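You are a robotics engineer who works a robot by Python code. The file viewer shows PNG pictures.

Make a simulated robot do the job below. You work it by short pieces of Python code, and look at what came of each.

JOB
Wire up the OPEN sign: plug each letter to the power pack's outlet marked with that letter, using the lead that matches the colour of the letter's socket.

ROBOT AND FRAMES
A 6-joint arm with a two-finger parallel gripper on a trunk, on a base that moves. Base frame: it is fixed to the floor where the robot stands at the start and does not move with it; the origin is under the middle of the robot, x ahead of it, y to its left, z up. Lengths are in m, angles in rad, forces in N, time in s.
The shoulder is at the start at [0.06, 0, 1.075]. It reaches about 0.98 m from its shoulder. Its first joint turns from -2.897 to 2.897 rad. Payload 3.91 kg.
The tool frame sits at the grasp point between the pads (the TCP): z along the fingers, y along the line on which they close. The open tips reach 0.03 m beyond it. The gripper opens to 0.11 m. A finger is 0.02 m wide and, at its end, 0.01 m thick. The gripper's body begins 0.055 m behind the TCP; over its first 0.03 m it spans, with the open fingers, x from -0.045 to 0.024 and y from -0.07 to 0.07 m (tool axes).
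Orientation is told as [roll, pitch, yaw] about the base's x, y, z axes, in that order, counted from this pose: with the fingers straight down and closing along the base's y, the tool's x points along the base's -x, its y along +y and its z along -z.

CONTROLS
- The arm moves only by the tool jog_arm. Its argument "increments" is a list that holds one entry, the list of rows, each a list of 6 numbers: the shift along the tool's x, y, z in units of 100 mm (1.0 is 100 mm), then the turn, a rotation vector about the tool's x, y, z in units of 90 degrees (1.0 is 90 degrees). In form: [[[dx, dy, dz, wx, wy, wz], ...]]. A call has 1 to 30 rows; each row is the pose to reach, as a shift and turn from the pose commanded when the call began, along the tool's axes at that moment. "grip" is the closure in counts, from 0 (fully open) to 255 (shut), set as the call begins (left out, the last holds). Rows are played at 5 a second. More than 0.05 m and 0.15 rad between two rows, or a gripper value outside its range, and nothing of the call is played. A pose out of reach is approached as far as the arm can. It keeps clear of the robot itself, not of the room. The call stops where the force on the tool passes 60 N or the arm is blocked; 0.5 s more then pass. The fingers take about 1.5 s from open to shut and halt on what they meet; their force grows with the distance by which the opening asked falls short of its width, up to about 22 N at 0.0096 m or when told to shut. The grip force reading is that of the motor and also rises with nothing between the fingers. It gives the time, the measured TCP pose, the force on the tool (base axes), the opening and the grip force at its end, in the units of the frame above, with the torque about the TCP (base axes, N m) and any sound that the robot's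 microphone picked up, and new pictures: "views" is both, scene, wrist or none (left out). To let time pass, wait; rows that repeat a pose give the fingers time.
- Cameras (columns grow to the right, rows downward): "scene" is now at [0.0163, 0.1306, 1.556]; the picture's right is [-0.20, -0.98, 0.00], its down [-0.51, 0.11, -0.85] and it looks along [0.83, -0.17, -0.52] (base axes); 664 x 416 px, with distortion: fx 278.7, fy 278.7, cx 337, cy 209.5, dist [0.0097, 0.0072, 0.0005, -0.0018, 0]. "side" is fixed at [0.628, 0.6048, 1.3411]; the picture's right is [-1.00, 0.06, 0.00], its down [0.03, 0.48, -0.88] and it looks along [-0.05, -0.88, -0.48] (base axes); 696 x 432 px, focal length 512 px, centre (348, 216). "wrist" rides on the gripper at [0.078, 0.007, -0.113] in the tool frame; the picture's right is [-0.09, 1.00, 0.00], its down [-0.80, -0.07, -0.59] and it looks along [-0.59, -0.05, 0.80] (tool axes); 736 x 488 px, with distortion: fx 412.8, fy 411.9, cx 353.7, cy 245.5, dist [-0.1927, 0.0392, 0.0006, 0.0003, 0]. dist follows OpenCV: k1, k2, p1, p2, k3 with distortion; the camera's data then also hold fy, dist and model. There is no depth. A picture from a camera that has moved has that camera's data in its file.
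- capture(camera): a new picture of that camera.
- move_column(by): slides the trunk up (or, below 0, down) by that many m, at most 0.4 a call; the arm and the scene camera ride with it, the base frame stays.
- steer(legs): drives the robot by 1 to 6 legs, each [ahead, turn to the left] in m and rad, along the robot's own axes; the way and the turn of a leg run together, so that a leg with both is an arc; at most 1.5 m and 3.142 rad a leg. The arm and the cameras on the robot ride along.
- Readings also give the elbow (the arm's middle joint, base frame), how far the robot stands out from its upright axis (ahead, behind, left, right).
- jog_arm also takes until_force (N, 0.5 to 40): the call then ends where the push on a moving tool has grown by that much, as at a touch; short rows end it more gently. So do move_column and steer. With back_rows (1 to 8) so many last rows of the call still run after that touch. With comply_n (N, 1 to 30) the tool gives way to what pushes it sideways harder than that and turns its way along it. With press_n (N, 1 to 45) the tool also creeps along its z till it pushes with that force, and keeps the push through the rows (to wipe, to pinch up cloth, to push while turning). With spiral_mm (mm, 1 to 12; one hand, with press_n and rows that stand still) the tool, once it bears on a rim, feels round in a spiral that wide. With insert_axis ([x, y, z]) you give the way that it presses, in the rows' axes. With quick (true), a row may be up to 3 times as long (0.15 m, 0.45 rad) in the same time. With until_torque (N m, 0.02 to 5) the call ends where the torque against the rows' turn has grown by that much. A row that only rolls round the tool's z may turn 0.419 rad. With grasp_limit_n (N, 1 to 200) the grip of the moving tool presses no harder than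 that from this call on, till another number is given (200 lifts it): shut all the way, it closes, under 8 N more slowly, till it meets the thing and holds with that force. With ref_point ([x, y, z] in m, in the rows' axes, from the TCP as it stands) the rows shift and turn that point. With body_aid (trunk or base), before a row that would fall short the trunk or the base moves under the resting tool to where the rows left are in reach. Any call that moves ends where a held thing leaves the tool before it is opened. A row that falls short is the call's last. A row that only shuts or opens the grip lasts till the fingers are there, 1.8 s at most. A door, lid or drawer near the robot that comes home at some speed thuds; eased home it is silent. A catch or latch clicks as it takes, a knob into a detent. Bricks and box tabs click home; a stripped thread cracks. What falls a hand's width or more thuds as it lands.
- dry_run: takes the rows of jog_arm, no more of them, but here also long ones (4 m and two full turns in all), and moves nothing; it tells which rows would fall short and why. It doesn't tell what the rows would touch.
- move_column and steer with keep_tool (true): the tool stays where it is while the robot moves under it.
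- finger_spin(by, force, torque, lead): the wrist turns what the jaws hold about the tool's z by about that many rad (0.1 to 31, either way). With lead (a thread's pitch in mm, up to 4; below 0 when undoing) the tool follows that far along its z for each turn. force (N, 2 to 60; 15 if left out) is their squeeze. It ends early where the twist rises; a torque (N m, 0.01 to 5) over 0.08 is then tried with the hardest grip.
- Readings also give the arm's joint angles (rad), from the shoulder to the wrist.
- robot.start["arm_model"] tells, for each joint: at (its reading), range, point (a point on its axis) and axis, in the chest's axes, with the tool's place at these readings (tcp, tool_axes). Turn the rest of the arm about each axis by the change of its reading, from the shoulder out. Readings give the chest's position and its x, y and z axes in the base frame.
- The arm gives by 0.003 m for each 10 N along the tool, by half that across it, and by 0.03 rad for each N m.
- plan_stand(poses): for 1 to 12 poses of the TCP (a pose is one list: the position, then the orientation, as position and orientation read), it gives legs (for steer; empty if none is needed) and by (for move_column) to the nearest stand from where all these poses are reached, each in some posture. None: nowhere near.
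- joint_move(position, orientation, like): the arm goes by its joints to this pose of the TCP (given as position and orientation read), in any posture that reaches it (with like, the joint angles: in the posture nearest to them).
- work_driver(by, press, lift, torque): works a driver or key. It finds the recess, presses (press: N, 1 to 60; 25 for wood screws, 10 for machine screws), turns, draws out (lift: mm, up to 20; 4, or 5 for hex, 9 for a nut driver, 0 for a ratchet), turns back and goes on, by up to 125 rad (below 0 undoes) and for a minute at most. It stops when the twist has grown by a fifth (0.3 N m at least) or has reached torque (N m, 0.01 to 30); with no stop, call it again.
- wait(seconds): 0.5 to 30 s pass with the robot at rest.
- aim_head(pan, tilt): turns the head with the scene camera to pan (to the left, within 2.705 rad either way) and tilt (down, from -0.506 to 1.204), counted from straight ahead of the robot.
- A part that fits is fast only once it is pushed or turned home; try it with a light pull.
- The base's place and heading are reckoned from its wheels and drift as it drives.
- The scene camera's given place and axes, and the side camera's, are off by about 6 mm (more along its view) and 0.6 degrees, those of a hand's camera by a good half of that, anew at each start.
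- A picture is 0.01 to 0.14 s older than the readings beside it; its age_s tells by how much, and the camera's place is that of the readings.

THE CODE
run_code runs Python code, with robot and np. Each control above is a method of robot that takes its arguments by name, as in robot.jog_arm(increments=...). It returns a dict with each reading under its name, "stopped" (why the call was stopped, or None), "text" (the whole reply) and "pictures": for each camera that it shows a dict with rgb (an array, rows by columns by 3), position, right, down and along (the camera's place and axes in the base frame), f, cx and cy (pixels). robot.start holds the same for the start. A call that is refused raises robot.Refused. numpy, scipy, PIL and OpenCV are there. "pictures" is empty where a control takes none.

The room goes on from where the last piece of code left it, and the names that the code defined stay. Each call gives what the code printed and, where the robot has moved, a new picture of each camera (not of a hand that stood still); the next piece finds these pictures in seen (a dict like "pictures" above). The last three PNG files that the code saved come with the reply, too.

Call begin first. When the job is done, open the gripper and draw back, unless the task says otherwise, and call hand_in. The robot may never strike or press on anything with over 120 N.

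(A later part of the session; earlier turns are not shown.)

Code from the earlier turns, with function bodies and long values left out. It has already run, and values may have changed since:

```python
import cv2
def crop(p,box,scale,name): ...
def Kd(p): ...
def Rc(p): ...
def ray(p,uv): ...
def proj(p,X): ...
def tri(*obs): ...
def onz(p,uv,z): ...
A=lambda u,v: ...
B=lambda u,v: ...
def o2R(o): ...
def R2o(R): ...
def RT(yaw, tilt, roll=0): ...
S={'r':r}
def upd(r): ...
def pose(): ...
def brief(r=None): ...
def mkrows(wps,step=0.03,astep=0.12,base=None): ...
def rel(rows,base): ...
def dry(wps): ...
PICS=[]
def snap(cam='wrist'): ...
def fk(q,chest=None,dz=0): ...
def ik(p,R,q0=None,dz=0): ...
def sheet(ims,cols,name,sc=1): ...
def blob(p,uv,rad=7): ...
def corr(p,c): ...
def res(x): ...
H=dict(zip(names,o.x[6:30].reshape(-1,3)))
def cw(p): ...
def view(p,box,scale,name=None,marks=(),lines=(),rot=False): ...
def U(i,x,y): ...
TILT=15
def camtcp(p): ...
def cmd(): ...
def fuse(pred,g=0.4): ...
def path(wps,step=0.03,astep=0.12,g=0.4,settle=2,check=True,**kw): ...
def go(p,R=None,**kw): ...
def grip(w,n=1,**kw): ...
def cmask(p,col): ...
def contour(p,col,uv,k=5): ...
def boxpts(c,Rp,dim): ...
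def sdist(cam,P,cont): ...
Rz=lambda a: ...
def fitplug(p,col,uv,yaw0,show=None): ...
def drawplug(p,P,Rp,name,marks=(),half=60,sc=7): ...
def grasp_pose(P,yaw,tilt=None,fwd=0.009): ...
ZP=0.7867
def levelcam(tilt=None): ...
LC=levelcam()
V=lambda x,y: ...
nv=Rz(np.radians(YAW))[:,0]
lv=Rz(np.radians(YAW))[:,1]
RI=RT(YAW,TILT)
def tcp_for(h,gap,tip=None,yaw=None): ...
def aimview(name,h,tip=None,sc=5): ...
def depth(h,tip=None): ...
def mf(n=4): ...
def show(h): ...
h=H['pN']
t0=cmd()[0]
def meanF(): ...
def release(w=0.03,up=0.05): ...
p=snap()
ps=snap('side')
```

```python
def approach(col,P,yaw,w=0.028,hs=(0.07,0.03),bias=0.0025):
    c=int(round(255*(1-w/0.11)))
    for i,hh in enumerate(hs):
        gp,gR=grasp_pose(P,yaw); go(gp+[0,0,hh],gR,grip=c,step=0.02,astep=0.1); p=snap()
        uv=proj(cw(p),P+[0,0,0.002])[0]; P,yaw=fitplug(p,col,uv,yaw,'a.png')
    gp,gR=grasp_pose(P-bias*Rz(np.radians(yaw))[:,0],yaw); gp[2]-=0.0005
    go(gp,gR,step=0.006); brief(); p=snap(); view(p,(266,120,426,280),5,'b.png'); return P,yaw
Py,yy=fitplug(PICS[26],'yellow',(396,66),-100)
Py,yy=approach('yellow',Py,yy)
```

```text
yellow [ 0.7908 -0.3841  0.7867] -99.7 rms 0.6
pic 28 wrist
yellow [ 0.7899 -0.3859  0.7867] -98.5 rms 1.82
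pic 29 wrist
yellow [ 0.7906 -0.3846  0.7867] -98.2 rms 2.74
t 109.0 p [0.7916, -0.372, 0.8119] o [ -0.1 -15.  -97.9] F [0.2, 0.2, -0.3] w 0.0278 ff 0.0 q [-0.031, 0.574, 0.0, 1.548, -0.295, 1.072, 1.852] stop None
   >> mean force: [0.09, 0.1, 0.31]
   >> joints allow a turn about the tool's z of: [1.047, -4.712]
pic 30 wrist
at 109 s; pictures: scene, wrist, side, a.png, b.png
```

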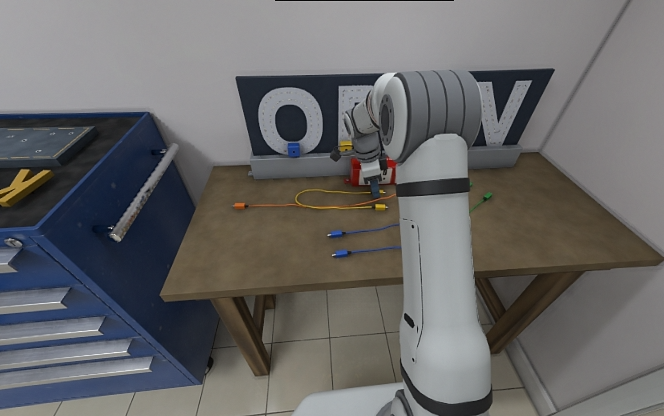

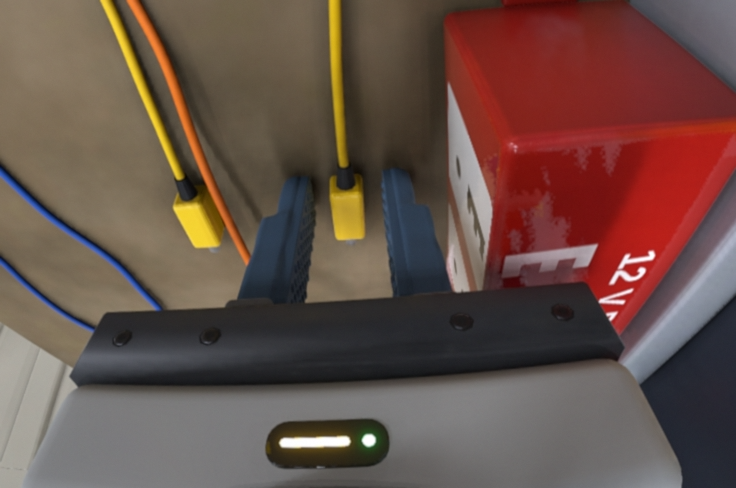

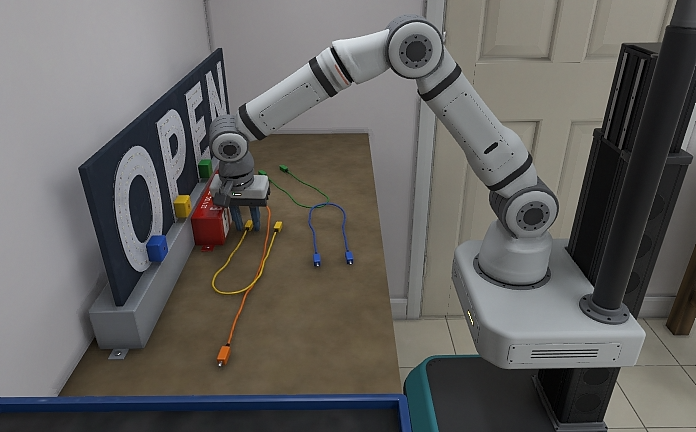

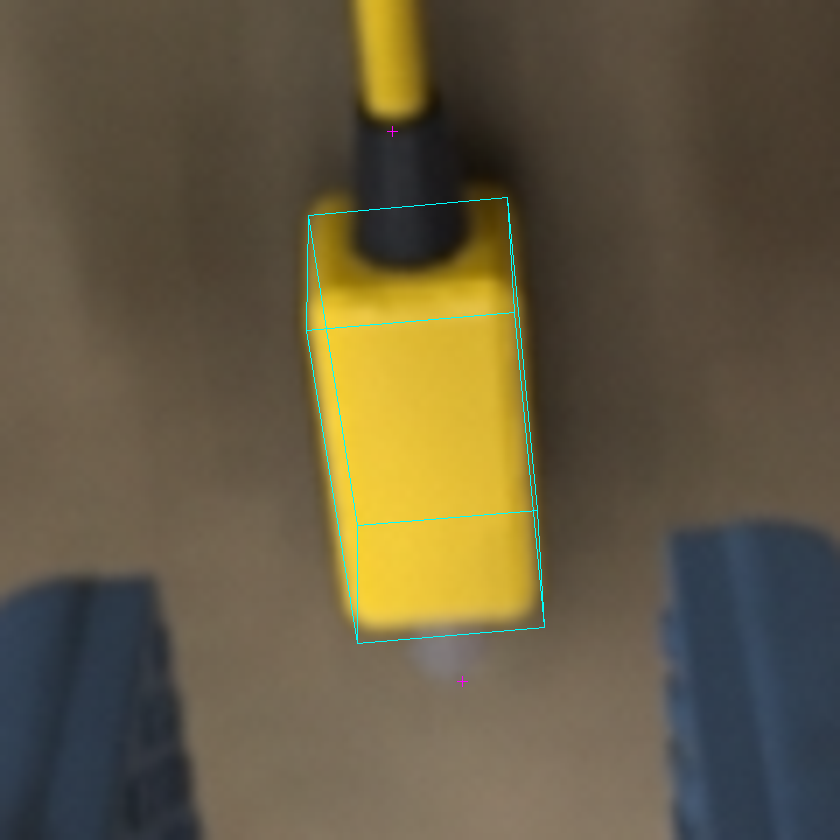

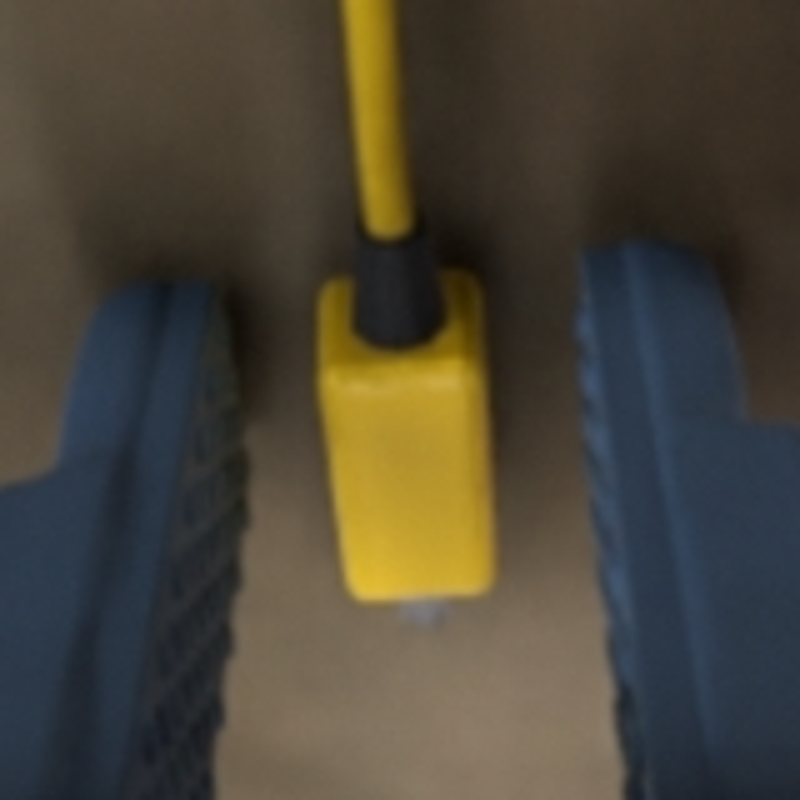

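```python
def take(df=0.0,dl=0.0):
    p,R=cmd(); d=-R[:,0].copy(); d[2]=0; d/=np.linalg.norm(d); l=np.cross([0,0,1],d)
    if df or dl: go(p+d*df+l*dl,settle=3)
    grip(0); grip(0,3); brief(); S['gz']=(cmd()[0][2]+pose()[0][2])/2; print('grasp z',S['gz'])
    go(cmd()[0]+[0,0,0.03]-0.008*d,step=0.01); brief(); p=snap(); view(p,(266,120,426,280),5,'a.png')
take(0.002)
path([((0.77,-0.37,0.90),RT(-90,TILT)),((0.69,-0.40,0.93),RT(-60,TILT)),((0.68,-0.50,0.90),RT(-45,TILT))],step=0.02,astep=0.1); brief()
ps=snap('side'); view(ps,(180,130,380,330),5,'b.png')
```

```text
t 111.4 p [0.7919, -0.375, 0.811] o [  0.1 -15.  -97.9] F [0.0, -0.7, 1.2] w 0.0119 ff 21.9 q [-0.028, 0.574, 0.0, 1.552, -0.295, 1.068, 1.848] stop None
   >> mean force: [-0.12, -0.11, 0.85]
   >> joints allow a turn about the tool's z of: [1.047, -4.712]
grasp z 0.8113718737431456
t 112.7 p [0.7929, -0.3684, 0.8411] o [ -0.1 -15.  -97.9] F [0.6, 0.0, 0.0] w 0.0119 ff 22.3 q [-0.04, 0.545, 0.0, 1.513, -0.284, 1.138, 1.838] stop None
   >> mean force: [0.28, -0.29, -0.03]
   >> joints allow a turn about the tool's z of: [1.047, -4.712]
pic 31 wrist
t 116.7 p [0.6789, -0.4992, 0.9005] o [ -0.2 -15.  -44.9] F [0.3, -0.2, -0.6] w 0.0119 ff 21.8 q [0.288, 0.175, 0.0, 1.902, -0.159, 0.836, 0.552] stop None
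   >> mean force: [-0.31, 0.01, -0.72]
   >> joints allow a turn about the tool's z of: [2.443, -3.491]
pic 32 side
at 117 s; pictures: scene, wrist, side, a.png, b.png
```

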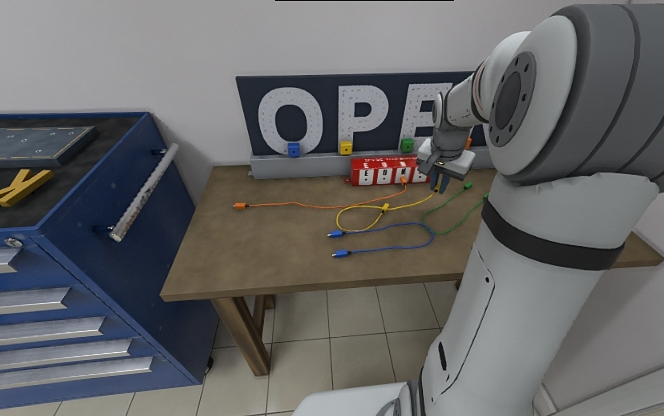

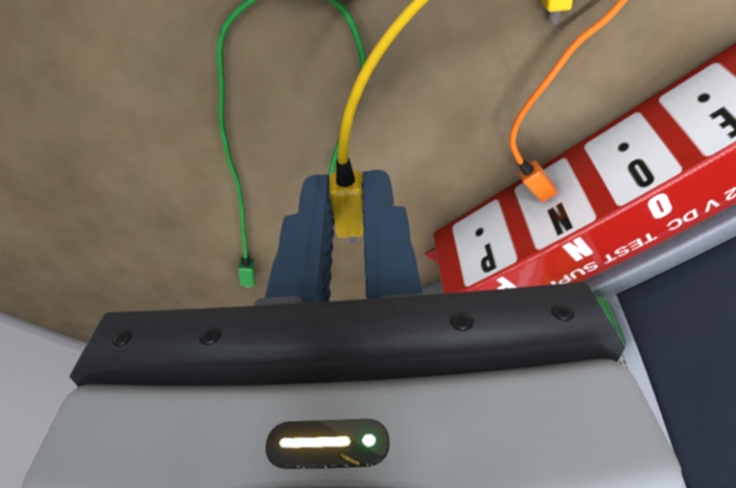

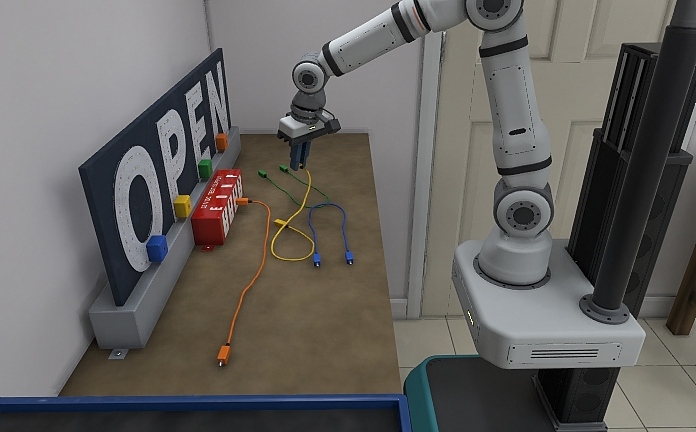

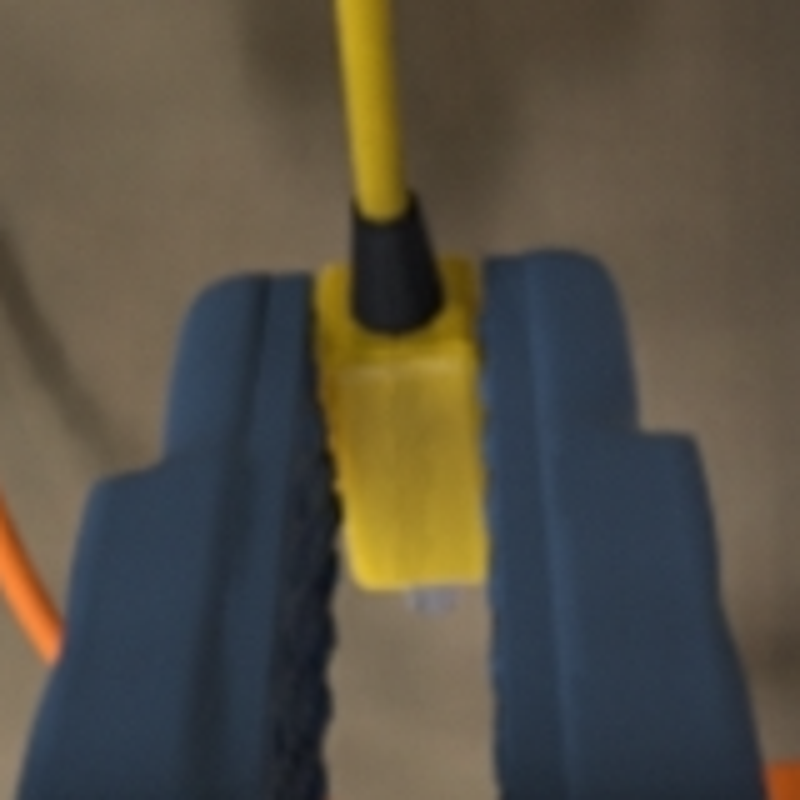

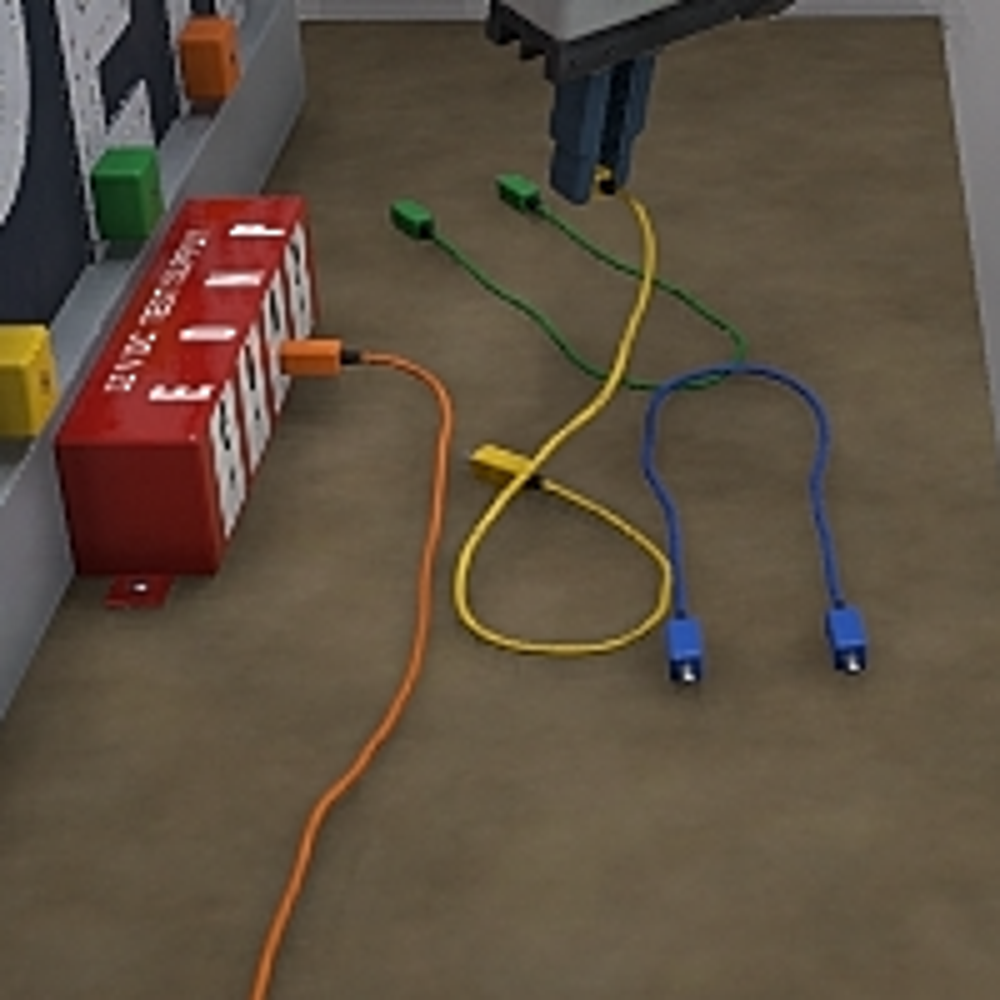

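```python
def inhand(p,col):
    im=p['rgb'].astype(float); hs=cv2.cvtColor(p['rgb'],cv2.COLOR_RGB2HSV)
    m=cmask(p,col)[:,346:356].mean(1)>0.5
    v=205
    while m[v]: v+=1
    ref=im[v-6:v-3,346:356].mean((0,1)); bg=im[v+2:v+3,346:356].mean((0,1)); dd=ref-bg
    a=[np.clip((im[k,346:356].mean(0)-bg)@dd/(dd@dd),0,1) for k in range(v-3,v+3)]
    edge=v-3-0.5+sum(a)
    zc=ZP-S['gz']; X=onz(LC,(350.5,edge),zc+0.0065)
    print('front edge row',round(edge,1),X); return np.array([X[0]+0.0099,0,zc])
g_=S['gz'];S['gz']=0.812; print(inhand(PICS[19],'orange')); S['gz']=g_
TIP=inhand(PICS[31],'yellow'); print(TIP)
h=H['pP']; t=tcp_for(h,0.012)
path([((0.72,-0.55,0.88),RT(-15,TILT)),((0.76,-0.53,0.85),RI),(t,RI)],step=0.015,astep=0.1); brief(); print(t)
p=aimview('a.png',h)
ps=snap('side'); view(ps,(180,130,380,330),5,'b.png')
```

```text
front edge row 234.1 [ 0.0218  0.     -0.0188]
[ 0.0317  0.     -0.0253]
front edge row 236.2 [ 0.0223 -0.     -0.0182]
[ 0.0322  0.     -0.0247]
t 120.0 p [0.7811, -0.5203, 0.8316] o [  0.  -15.1  -3.3] F [0.2, 0.3, 0.6] w 0.0119 ff 21.8 q [0.335, 0.475, 0.0, 1.66, 0.119, 0.757, -0.394] stop None
   >> mean force: [-0.1, 0.1, -0.23]
   >> joints allow a turn about the tool's z of: [3.316, -2.618]
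[ 0.7806 -0.5204  0.8303]
pic 33 wrist
hole pred [356.8236 253.2552] seen [354.6 251.7] axis [array([352.219, 238.873]), array([354.4026, 254.686 ])]
pic 34 side
at 120 s; pictures: scene, wrist, side, a.png, b.png
```

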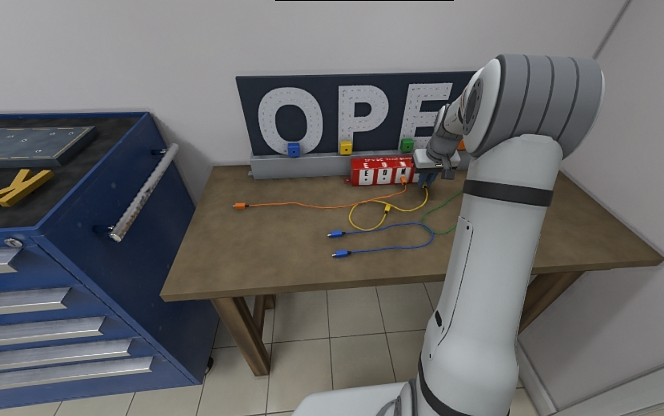

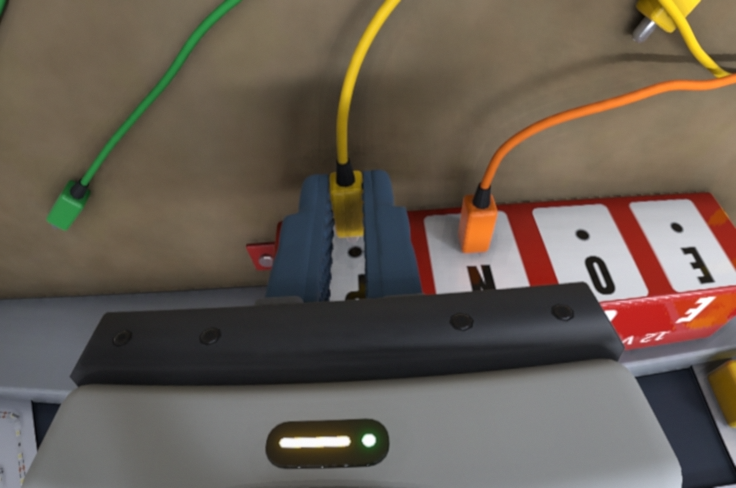

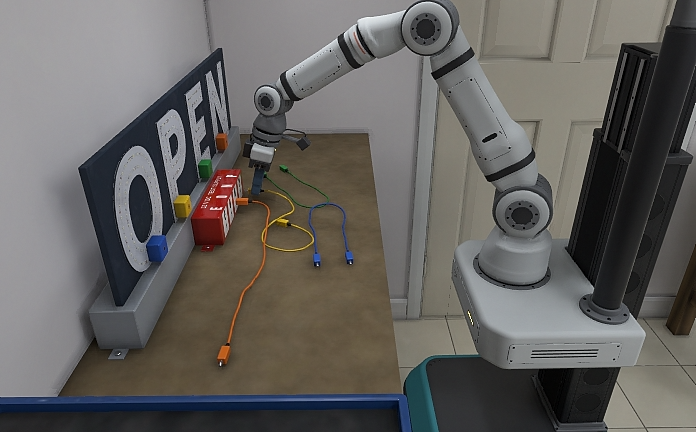

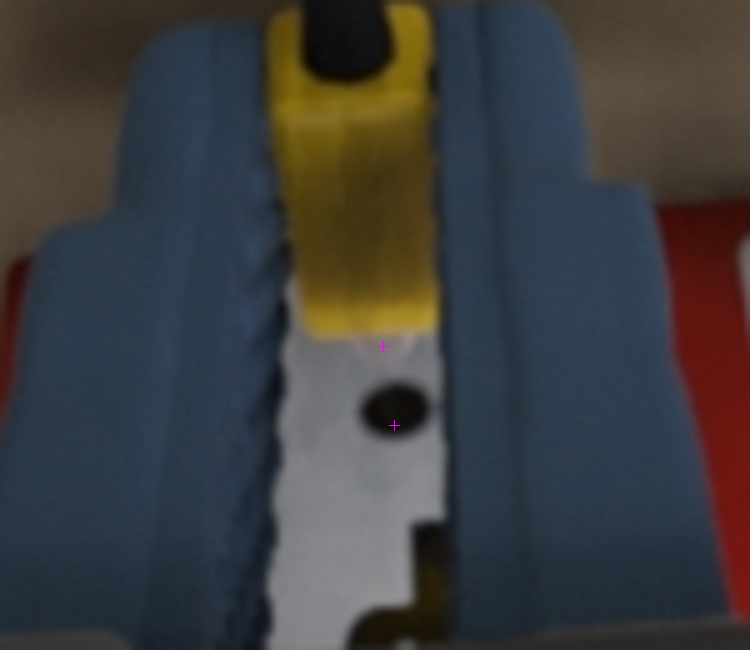

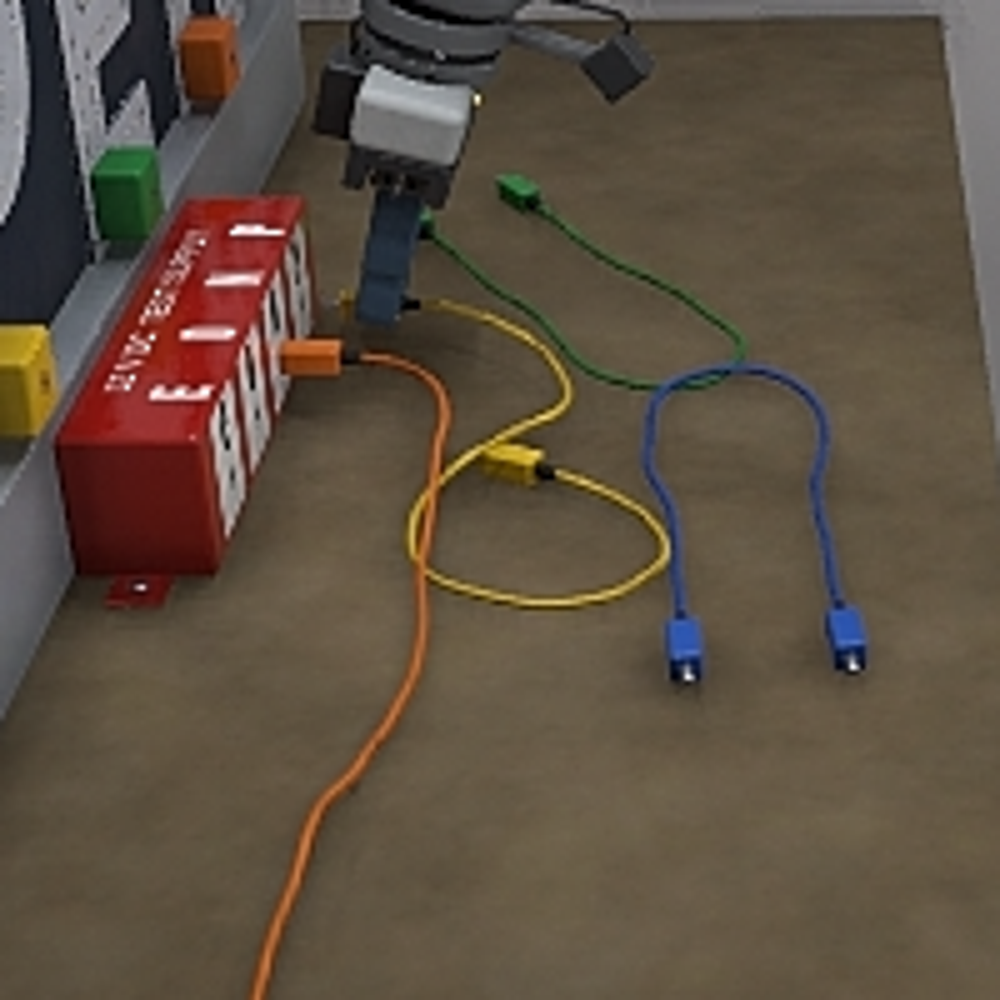

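```python
def servo(h,n=3,tol=0.0004,dy0=-0.0003):
    for i in range(n):
        p=snap(); g1=-depth(h)[0]/1000; pc,Rcm=cmd(); g2=-(pc+Rcm@RT(0,TILT).T@TIP-h)@nv; gap=(g1+g2)/2
        uv=blob(p,proj(cw(p),h)[0],6); o,v=ray(LC,uv); X=o+v*(TIP[0]+gap-o[0])/v[0]; e=X-TIP; e[1]+=dy0
        print('gap',round(gap*1000,1),'uv',np.round(uv,1),'err y,z',np.round(e[1:]*1000,2))
        assert np.linalg.norm(e[1:])<0.005
        if np.linalg.norm(e[1:])<tol: break
        go(pc+lv*e[1]+[0,0,e[2]],settle=4,g=0)
    view(p,(276,170,426,300),5,'a.png',marks=[proj(LC,TIP+[g,0,0])[0] for g in (0,gap)])
def insert(h,lim=17):
    snapped=False
    d0=-depth(h)[0]/1000
    go(cmd()[0]+nv*(d0-0.002),step=0.003,g=0,settle=3); show(h)
    for i in range(16):
        f=meanF(); lat=f-nv*(f@nv); adj=np.zeros(3)
        dd=depth(h)[0]
        if np.linalg.norm(lat)>1.5 and dd>1: adj=np.clip(lat*0.00012,-0.0004,0.0004)
        r=go(cmd()[0]+nv*0.0015+adj,step=0.001,g=0,settle=3,check=False); show(h)
        snapped|='snap' in r['text']; f=-meanF()@nv; dd=depth(h)[0]
        if r['stopped']: break
        if dd<1.8 and f>7: print('BLOCKED at rim'); return False
        if (snapped and f>13) or f>lim+3: break
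    print('snapped',snapped); return snapped
def pulltest(h):
    for i in range(8):
        f=meanF()@nv
        if f>1.8: break
        st=np.clip((2.5-f)*0.0003,0.0004,0.003)
        go(cmd()[0]-nv*st,step=0.0015,g=0,settle=4,check=False); show(h)
servo(h); ok=insert(h)
if ok: pulltest(h)
ps=snap('side'); view(ps,(180,130,380,330),5,'b.png')
```

```text
pic 35 wrist
gap 11.6 uv [354.7 251.7] err y,z [-0.09 -1.47]
pic 36 wrist
gap 12.0 uv [354.6 254.5] err y,z [-0.22 -0.11]
depth [ 0.  -0.5 -0.4] F [-0.7, 0.2, -0.2] T [-0.01, 0.0, 0.04] w 0.0119 ['mean force: [0.01, -0.44, -0.21]']
depth [-0.9 -0.6 -0. ] F [-1.6, -3.4, 1.0] T [-0.07, 0.0, -0.11] w 0.0119 ['mean force: [-1.12, -2.45, 0.3]']
depth [0.4 0.8 0.1] F [-4.5, -1.5, 0.3] T [-0.04, 0.07, -0.06] w 0.0119 ['mean force: [-3.89, -2.16, 0.52]']
depth [ 0.6 -0.5 -0.2] F [-6.4, 0.2, -0.3] T [0.01, 0.1, 0.01] w 0.0119 ['mean force: [-5.2, 0.22, 0.35]']
depth [ 1.1 -0.5 -0.1] F [-5.0, 0.5, 1.6] T [0.05, 0.13, 0.01] w 0.0119 ['mean force: [-5.53, 1.1, 1.92]']
depth [ 2.1 -0.2 -0.1] F [-6.8, 0.5, 0.0] T [0.06, 0.21, 0.02] w 0.0119 ['mean force: [-7.39, 1.35, -0.05]']
depth [ 3.3 -0.4 -0.1] F [-11.3, -2.0, 0.3] T [-0.01, 0.25, -0.06] w 0.0119 ['mean force: [-10.45, -0.81, 0.33]']
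depth [ 3.5 -0.4 -0.1] F [-10.1, 1.2, -0.2] T [0.01, 0.24, 0.02] w 0.0119 ['mean force: [-10.37, 0.73, 0.29]']
depth [ 6.3 -0.6 -0.5] F [-8.8, 0.7, 0.1] T [0.01, 0.18, 0.02] w 0.0119 ['mean force: [-8.85, 1.49, 0.15]']
depth [ 7.9 -0.6  0.1] F [-9.5, 0.2, 0.3] T [0.01, 0.23, -0.03] w 0.0119 ['mean force: [-8.66, -0.43, -0.28]', 'heard: snap']
depth [ 7.9 -0.6 -0. ] F [-14.9, -0.6, 1.9] T [0.0, 0.36, 0.01] w 0.0119 ['mean force: [-13.76, -0.01, 2.18]']
snapped True
depth [ 8.  -0.6  0.1] F [-6.1, -1.3, 1.9] T [-0.04, 0.18, -0.02] w 0.0119 ['mean force: [-6.14, -0.98, 1.71]']
depth [ 7.8 -0.7  0.1] F [1.1, -2.9, -0.6] T [-0.06, -0.01, -0.06] w 0.0119 ['mean force: [1.44, -2.56, -0.69]']
depth [ 7.8 -0.7  0.1] F [0.8, -2.6, -0.8] T [-0.04, 0.04, -0.04] w 0.0119 ['mean force: [1.16, -2.49, -0.25]']
depth [ 7.8 -0.7  0.1] F [4.0, -0.9, -0.8] T [-0.03, -0.06, 0.01] w 0.0119 ['mean force: [4.06, -0.87, -0.28]']
pic 37 side
at 139 s; pictures: scene, wrist, side, a.png, b.png
```

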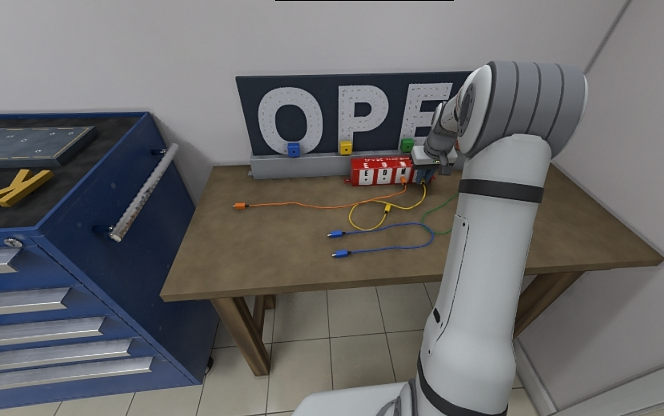

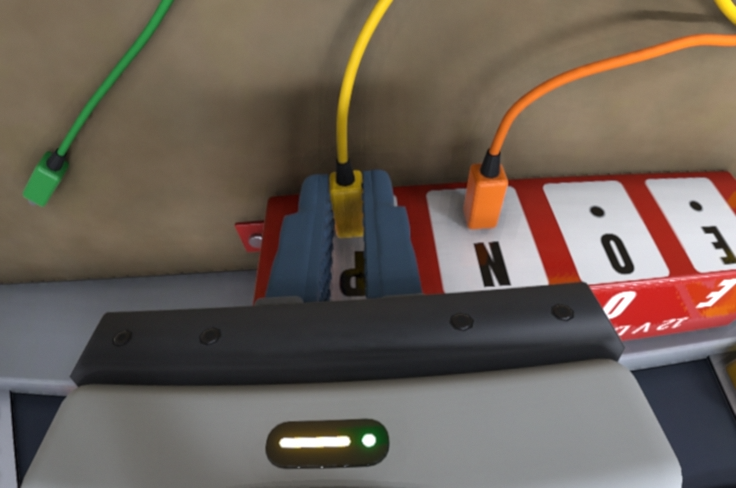

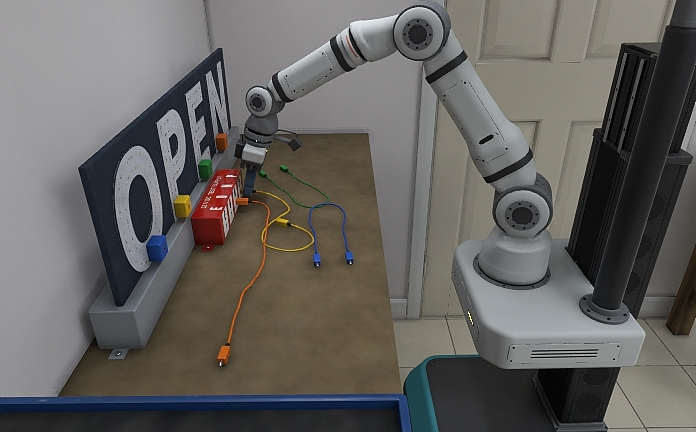

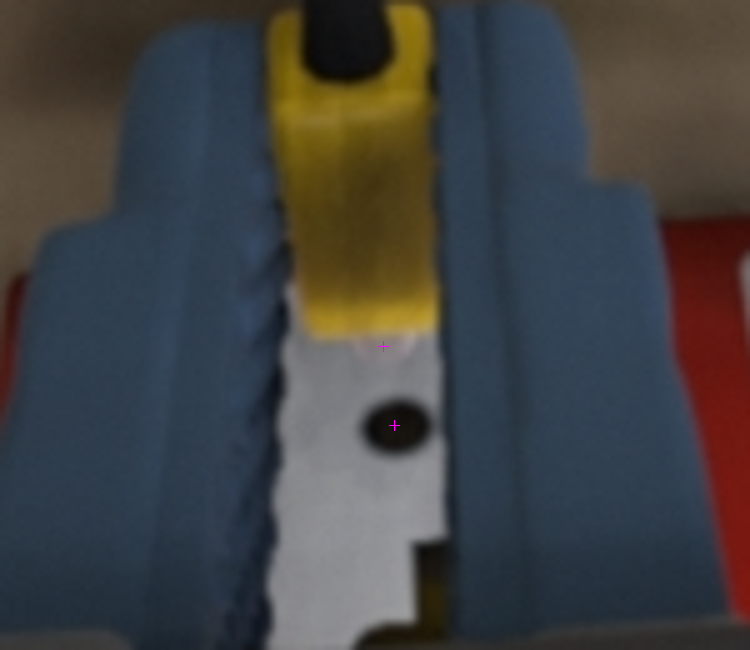

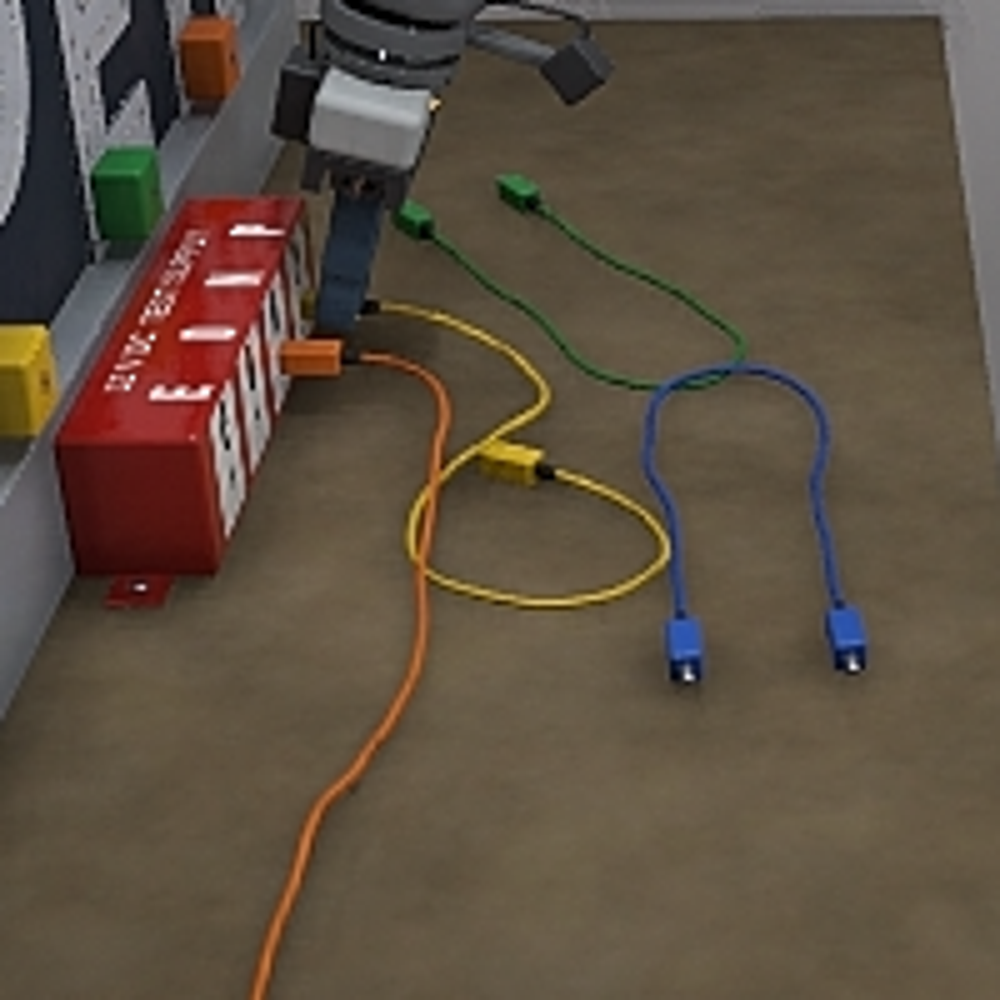

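```python
release()
Pg1,yg1=fitplug(PICS[7],'green',(308,77),-52); Pg2,yg2=fitplug(PICS[7],'green',(214,42),-52)
go((0.76,-0.56,0.90),RT(-15,TILT))
Pg2,yg2=approach('green',Pg2,yg2)
```

```text
before release [ 1.75 -0.29  0.23]
width 0.0301 [ 0.29  0.04 -0.02]
[]
green [ 0.7866 -0.6673  0.7867] -53.5 rms 1.26
green [ 0.7323 -0.7018  0.7867] -58.6 rms 1.4
pic 38 wrist
green [ 0.732  -0.7007  0.7867] -59.1 rms 1.47
pic 39 wrist
green [ 0.7322 -0.7005  0.7867] -60.0 rms 2.38
t 148.5 p [0.7273, -0.6897, 0.8123] o [ -0.2 -15.1 -59.9] F [0.0, 0.6, 0.1] w 0.028 ff 0.0 q [0.555, 0.578, 0.0, 1.545, -0.164, 0.792, 0.555] stop None
   >> mean force: [0.6, 0.48, -0.22]
   >> joints allow a turn about the tool's z of: [2.443, -3.491]
pic 40 wrist
at 149 s; pictures: scene, wrist, side, a.png, b.png
```

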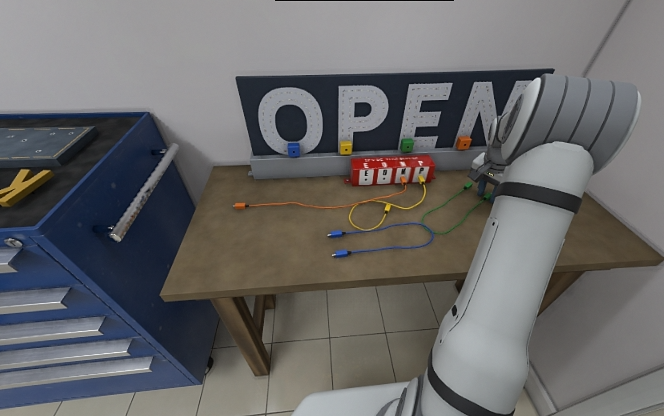

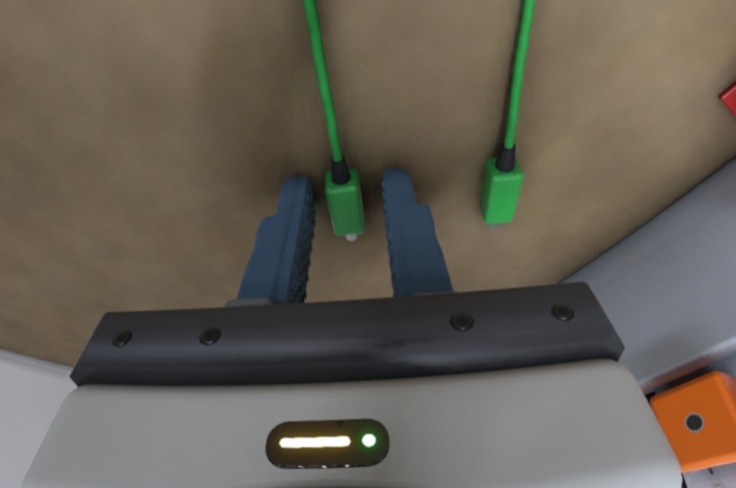

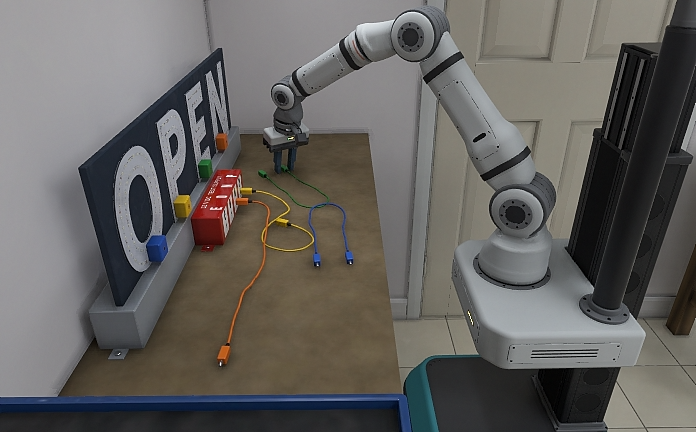

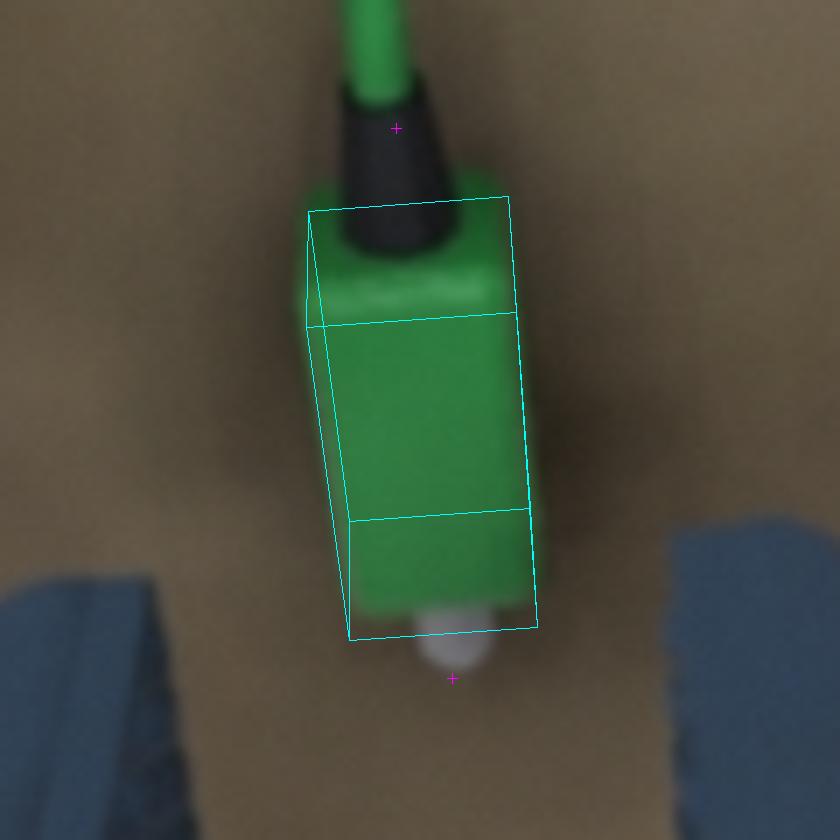

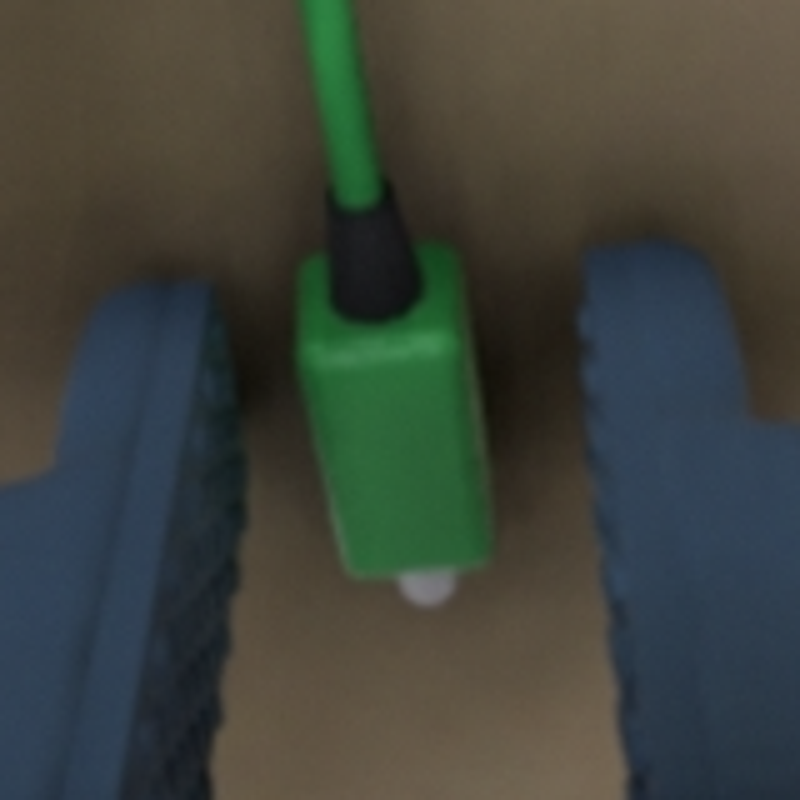

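```python
take()
def setdown(xy,yaw,w=0.028):
    go((xy[0],xy[1],S['gz']+0.012),RT(yaw,TILT),step=0.015,astep=0.1)
    go((xy[0],xy[1],S['gz']+0.0008),step=0.004); brief()
    grip(w); grip(w,2); go(cmd()[0]+[0,0,0.06],step=0.015)
path([((0.66,-0.78,0.845),RT(-75,TILT)),((0.58,-0.85,0.84),RT(-92,TILT))],step=0.015,astep=0.1)
setdown((0.57,-0.86),-95)
ps=snap('side'); view(ps,(200,110,400,310),5,'b.png')
```

```text
t 150.0 p [0.7273, -0.6915, 0.8139] o [ -0.2 -15.1 -59.9] F [-0.4, -0.9, 0.9] w 0.012 ff 22.1 q [0.555, 0.576, 0.0, 1.543, -0.164, 0.794, 0.555] stop None
   >> mean force: [0.32, -0.14, -0.45]
   >> joints allow a turn about the tool's z of: [2.443, -3.491]
grasp z 0.8131497895719091
t 151.3 p [0.7231, -0.6853, 0.8425] o [ -0.2 -15.1 -59.9] F [-0.4, 0.3, 0.0] w 0.012 ff 21.9 q [0.55, 0.534, 0.0, 1.531, -0.157, 0.848, 0.548] stop None
   >> mean force: [-0.16, -0.41, -0.33]
   >> joints allow a turn about the tool's z of: [2.443, -3.491]
pic 41 wrist
t 157.3 p [0.5717, -0.8609, 0.8135] o [ -0.1 -15.1 -95.1] F [-0.5, 0.6, 0.3] w 0.012 ff 21.7 q [0.899, 0.63, 0.0, 1.447, -0.227, 0.876, 0.853] stop None
   >> mean force: [0.18, -0.6, -0.63]
   >> joints allow a turn about the tool's z of: [2.094, -3.84]
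pic 42 side
at 160 s; pictures: scene, wrist, side, a.png, b.png
```

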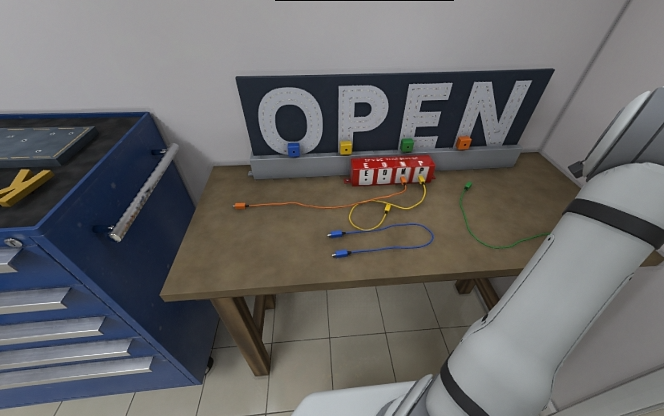

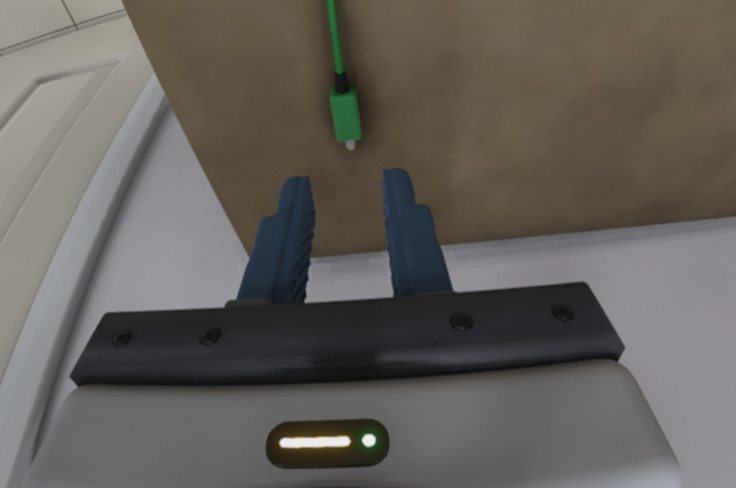

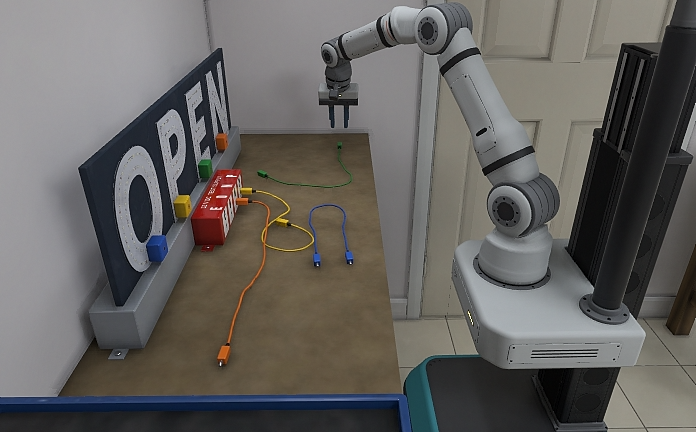

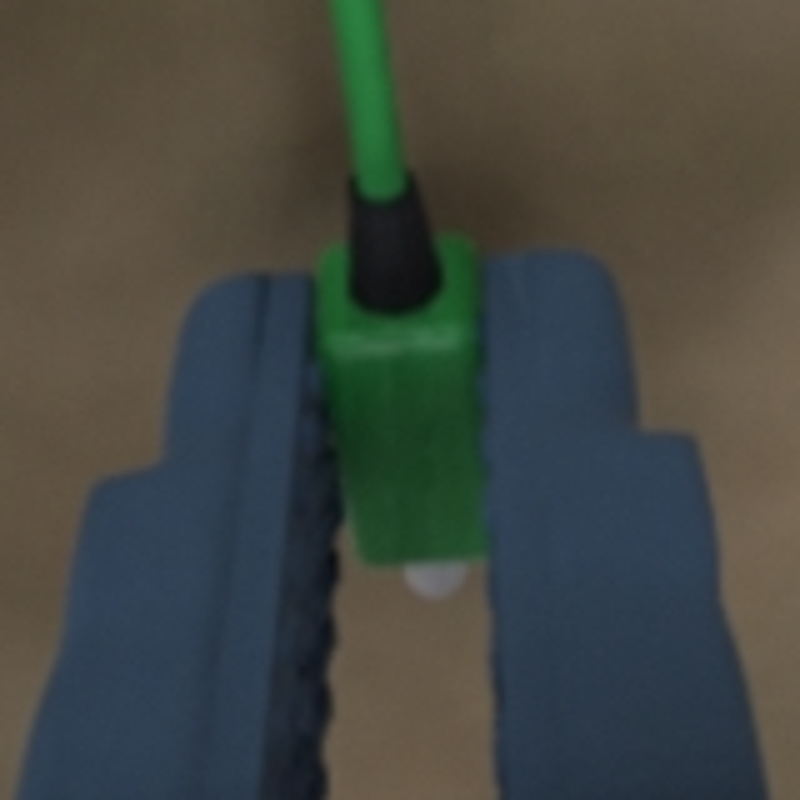

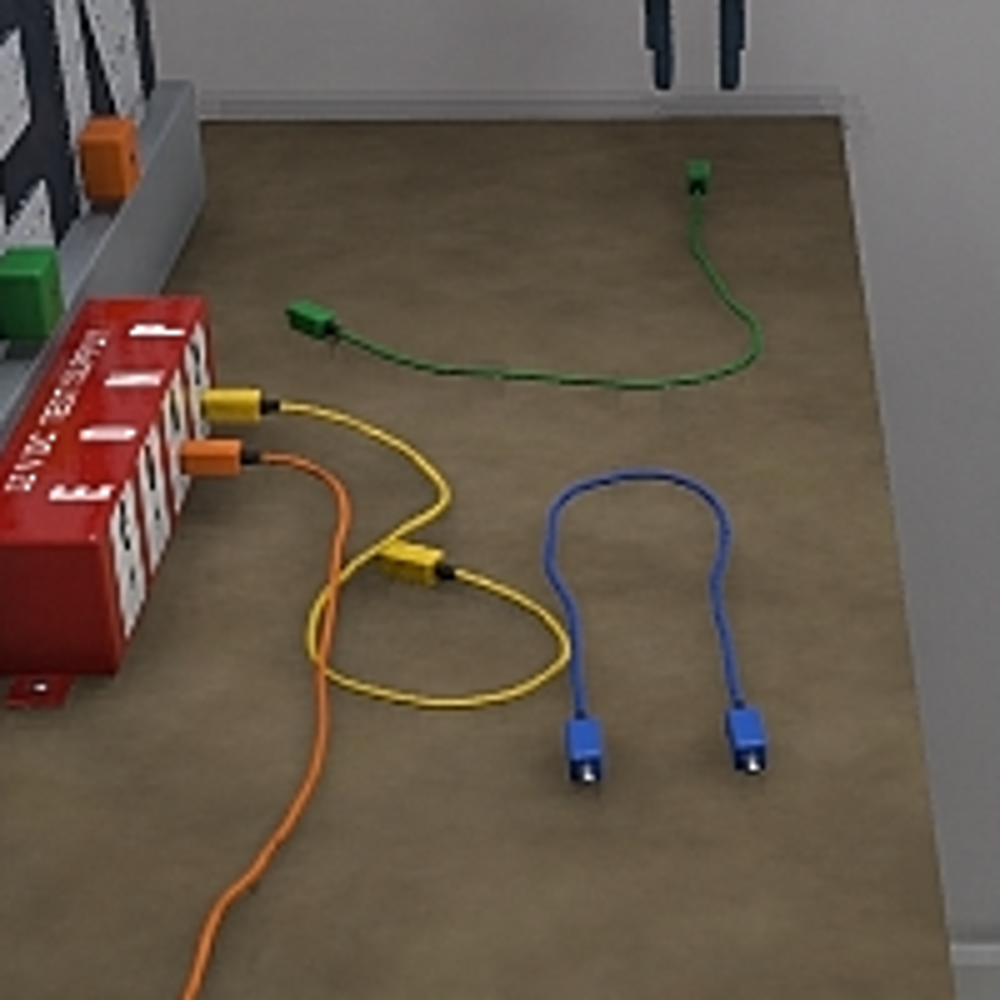

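```python
go((0.74,-0.66,0.90),RT(-45,TILT)); p=snap()
uv=proj(cw(p),Pg1)[0]; print(uv); view(p,(200,0,500,250),3,'c.png',marks=[uv])
```

```text
pic 43 wrist
[391.421  126.4075]
at 162 s; pictures: scene, wrist, side, c.png
```

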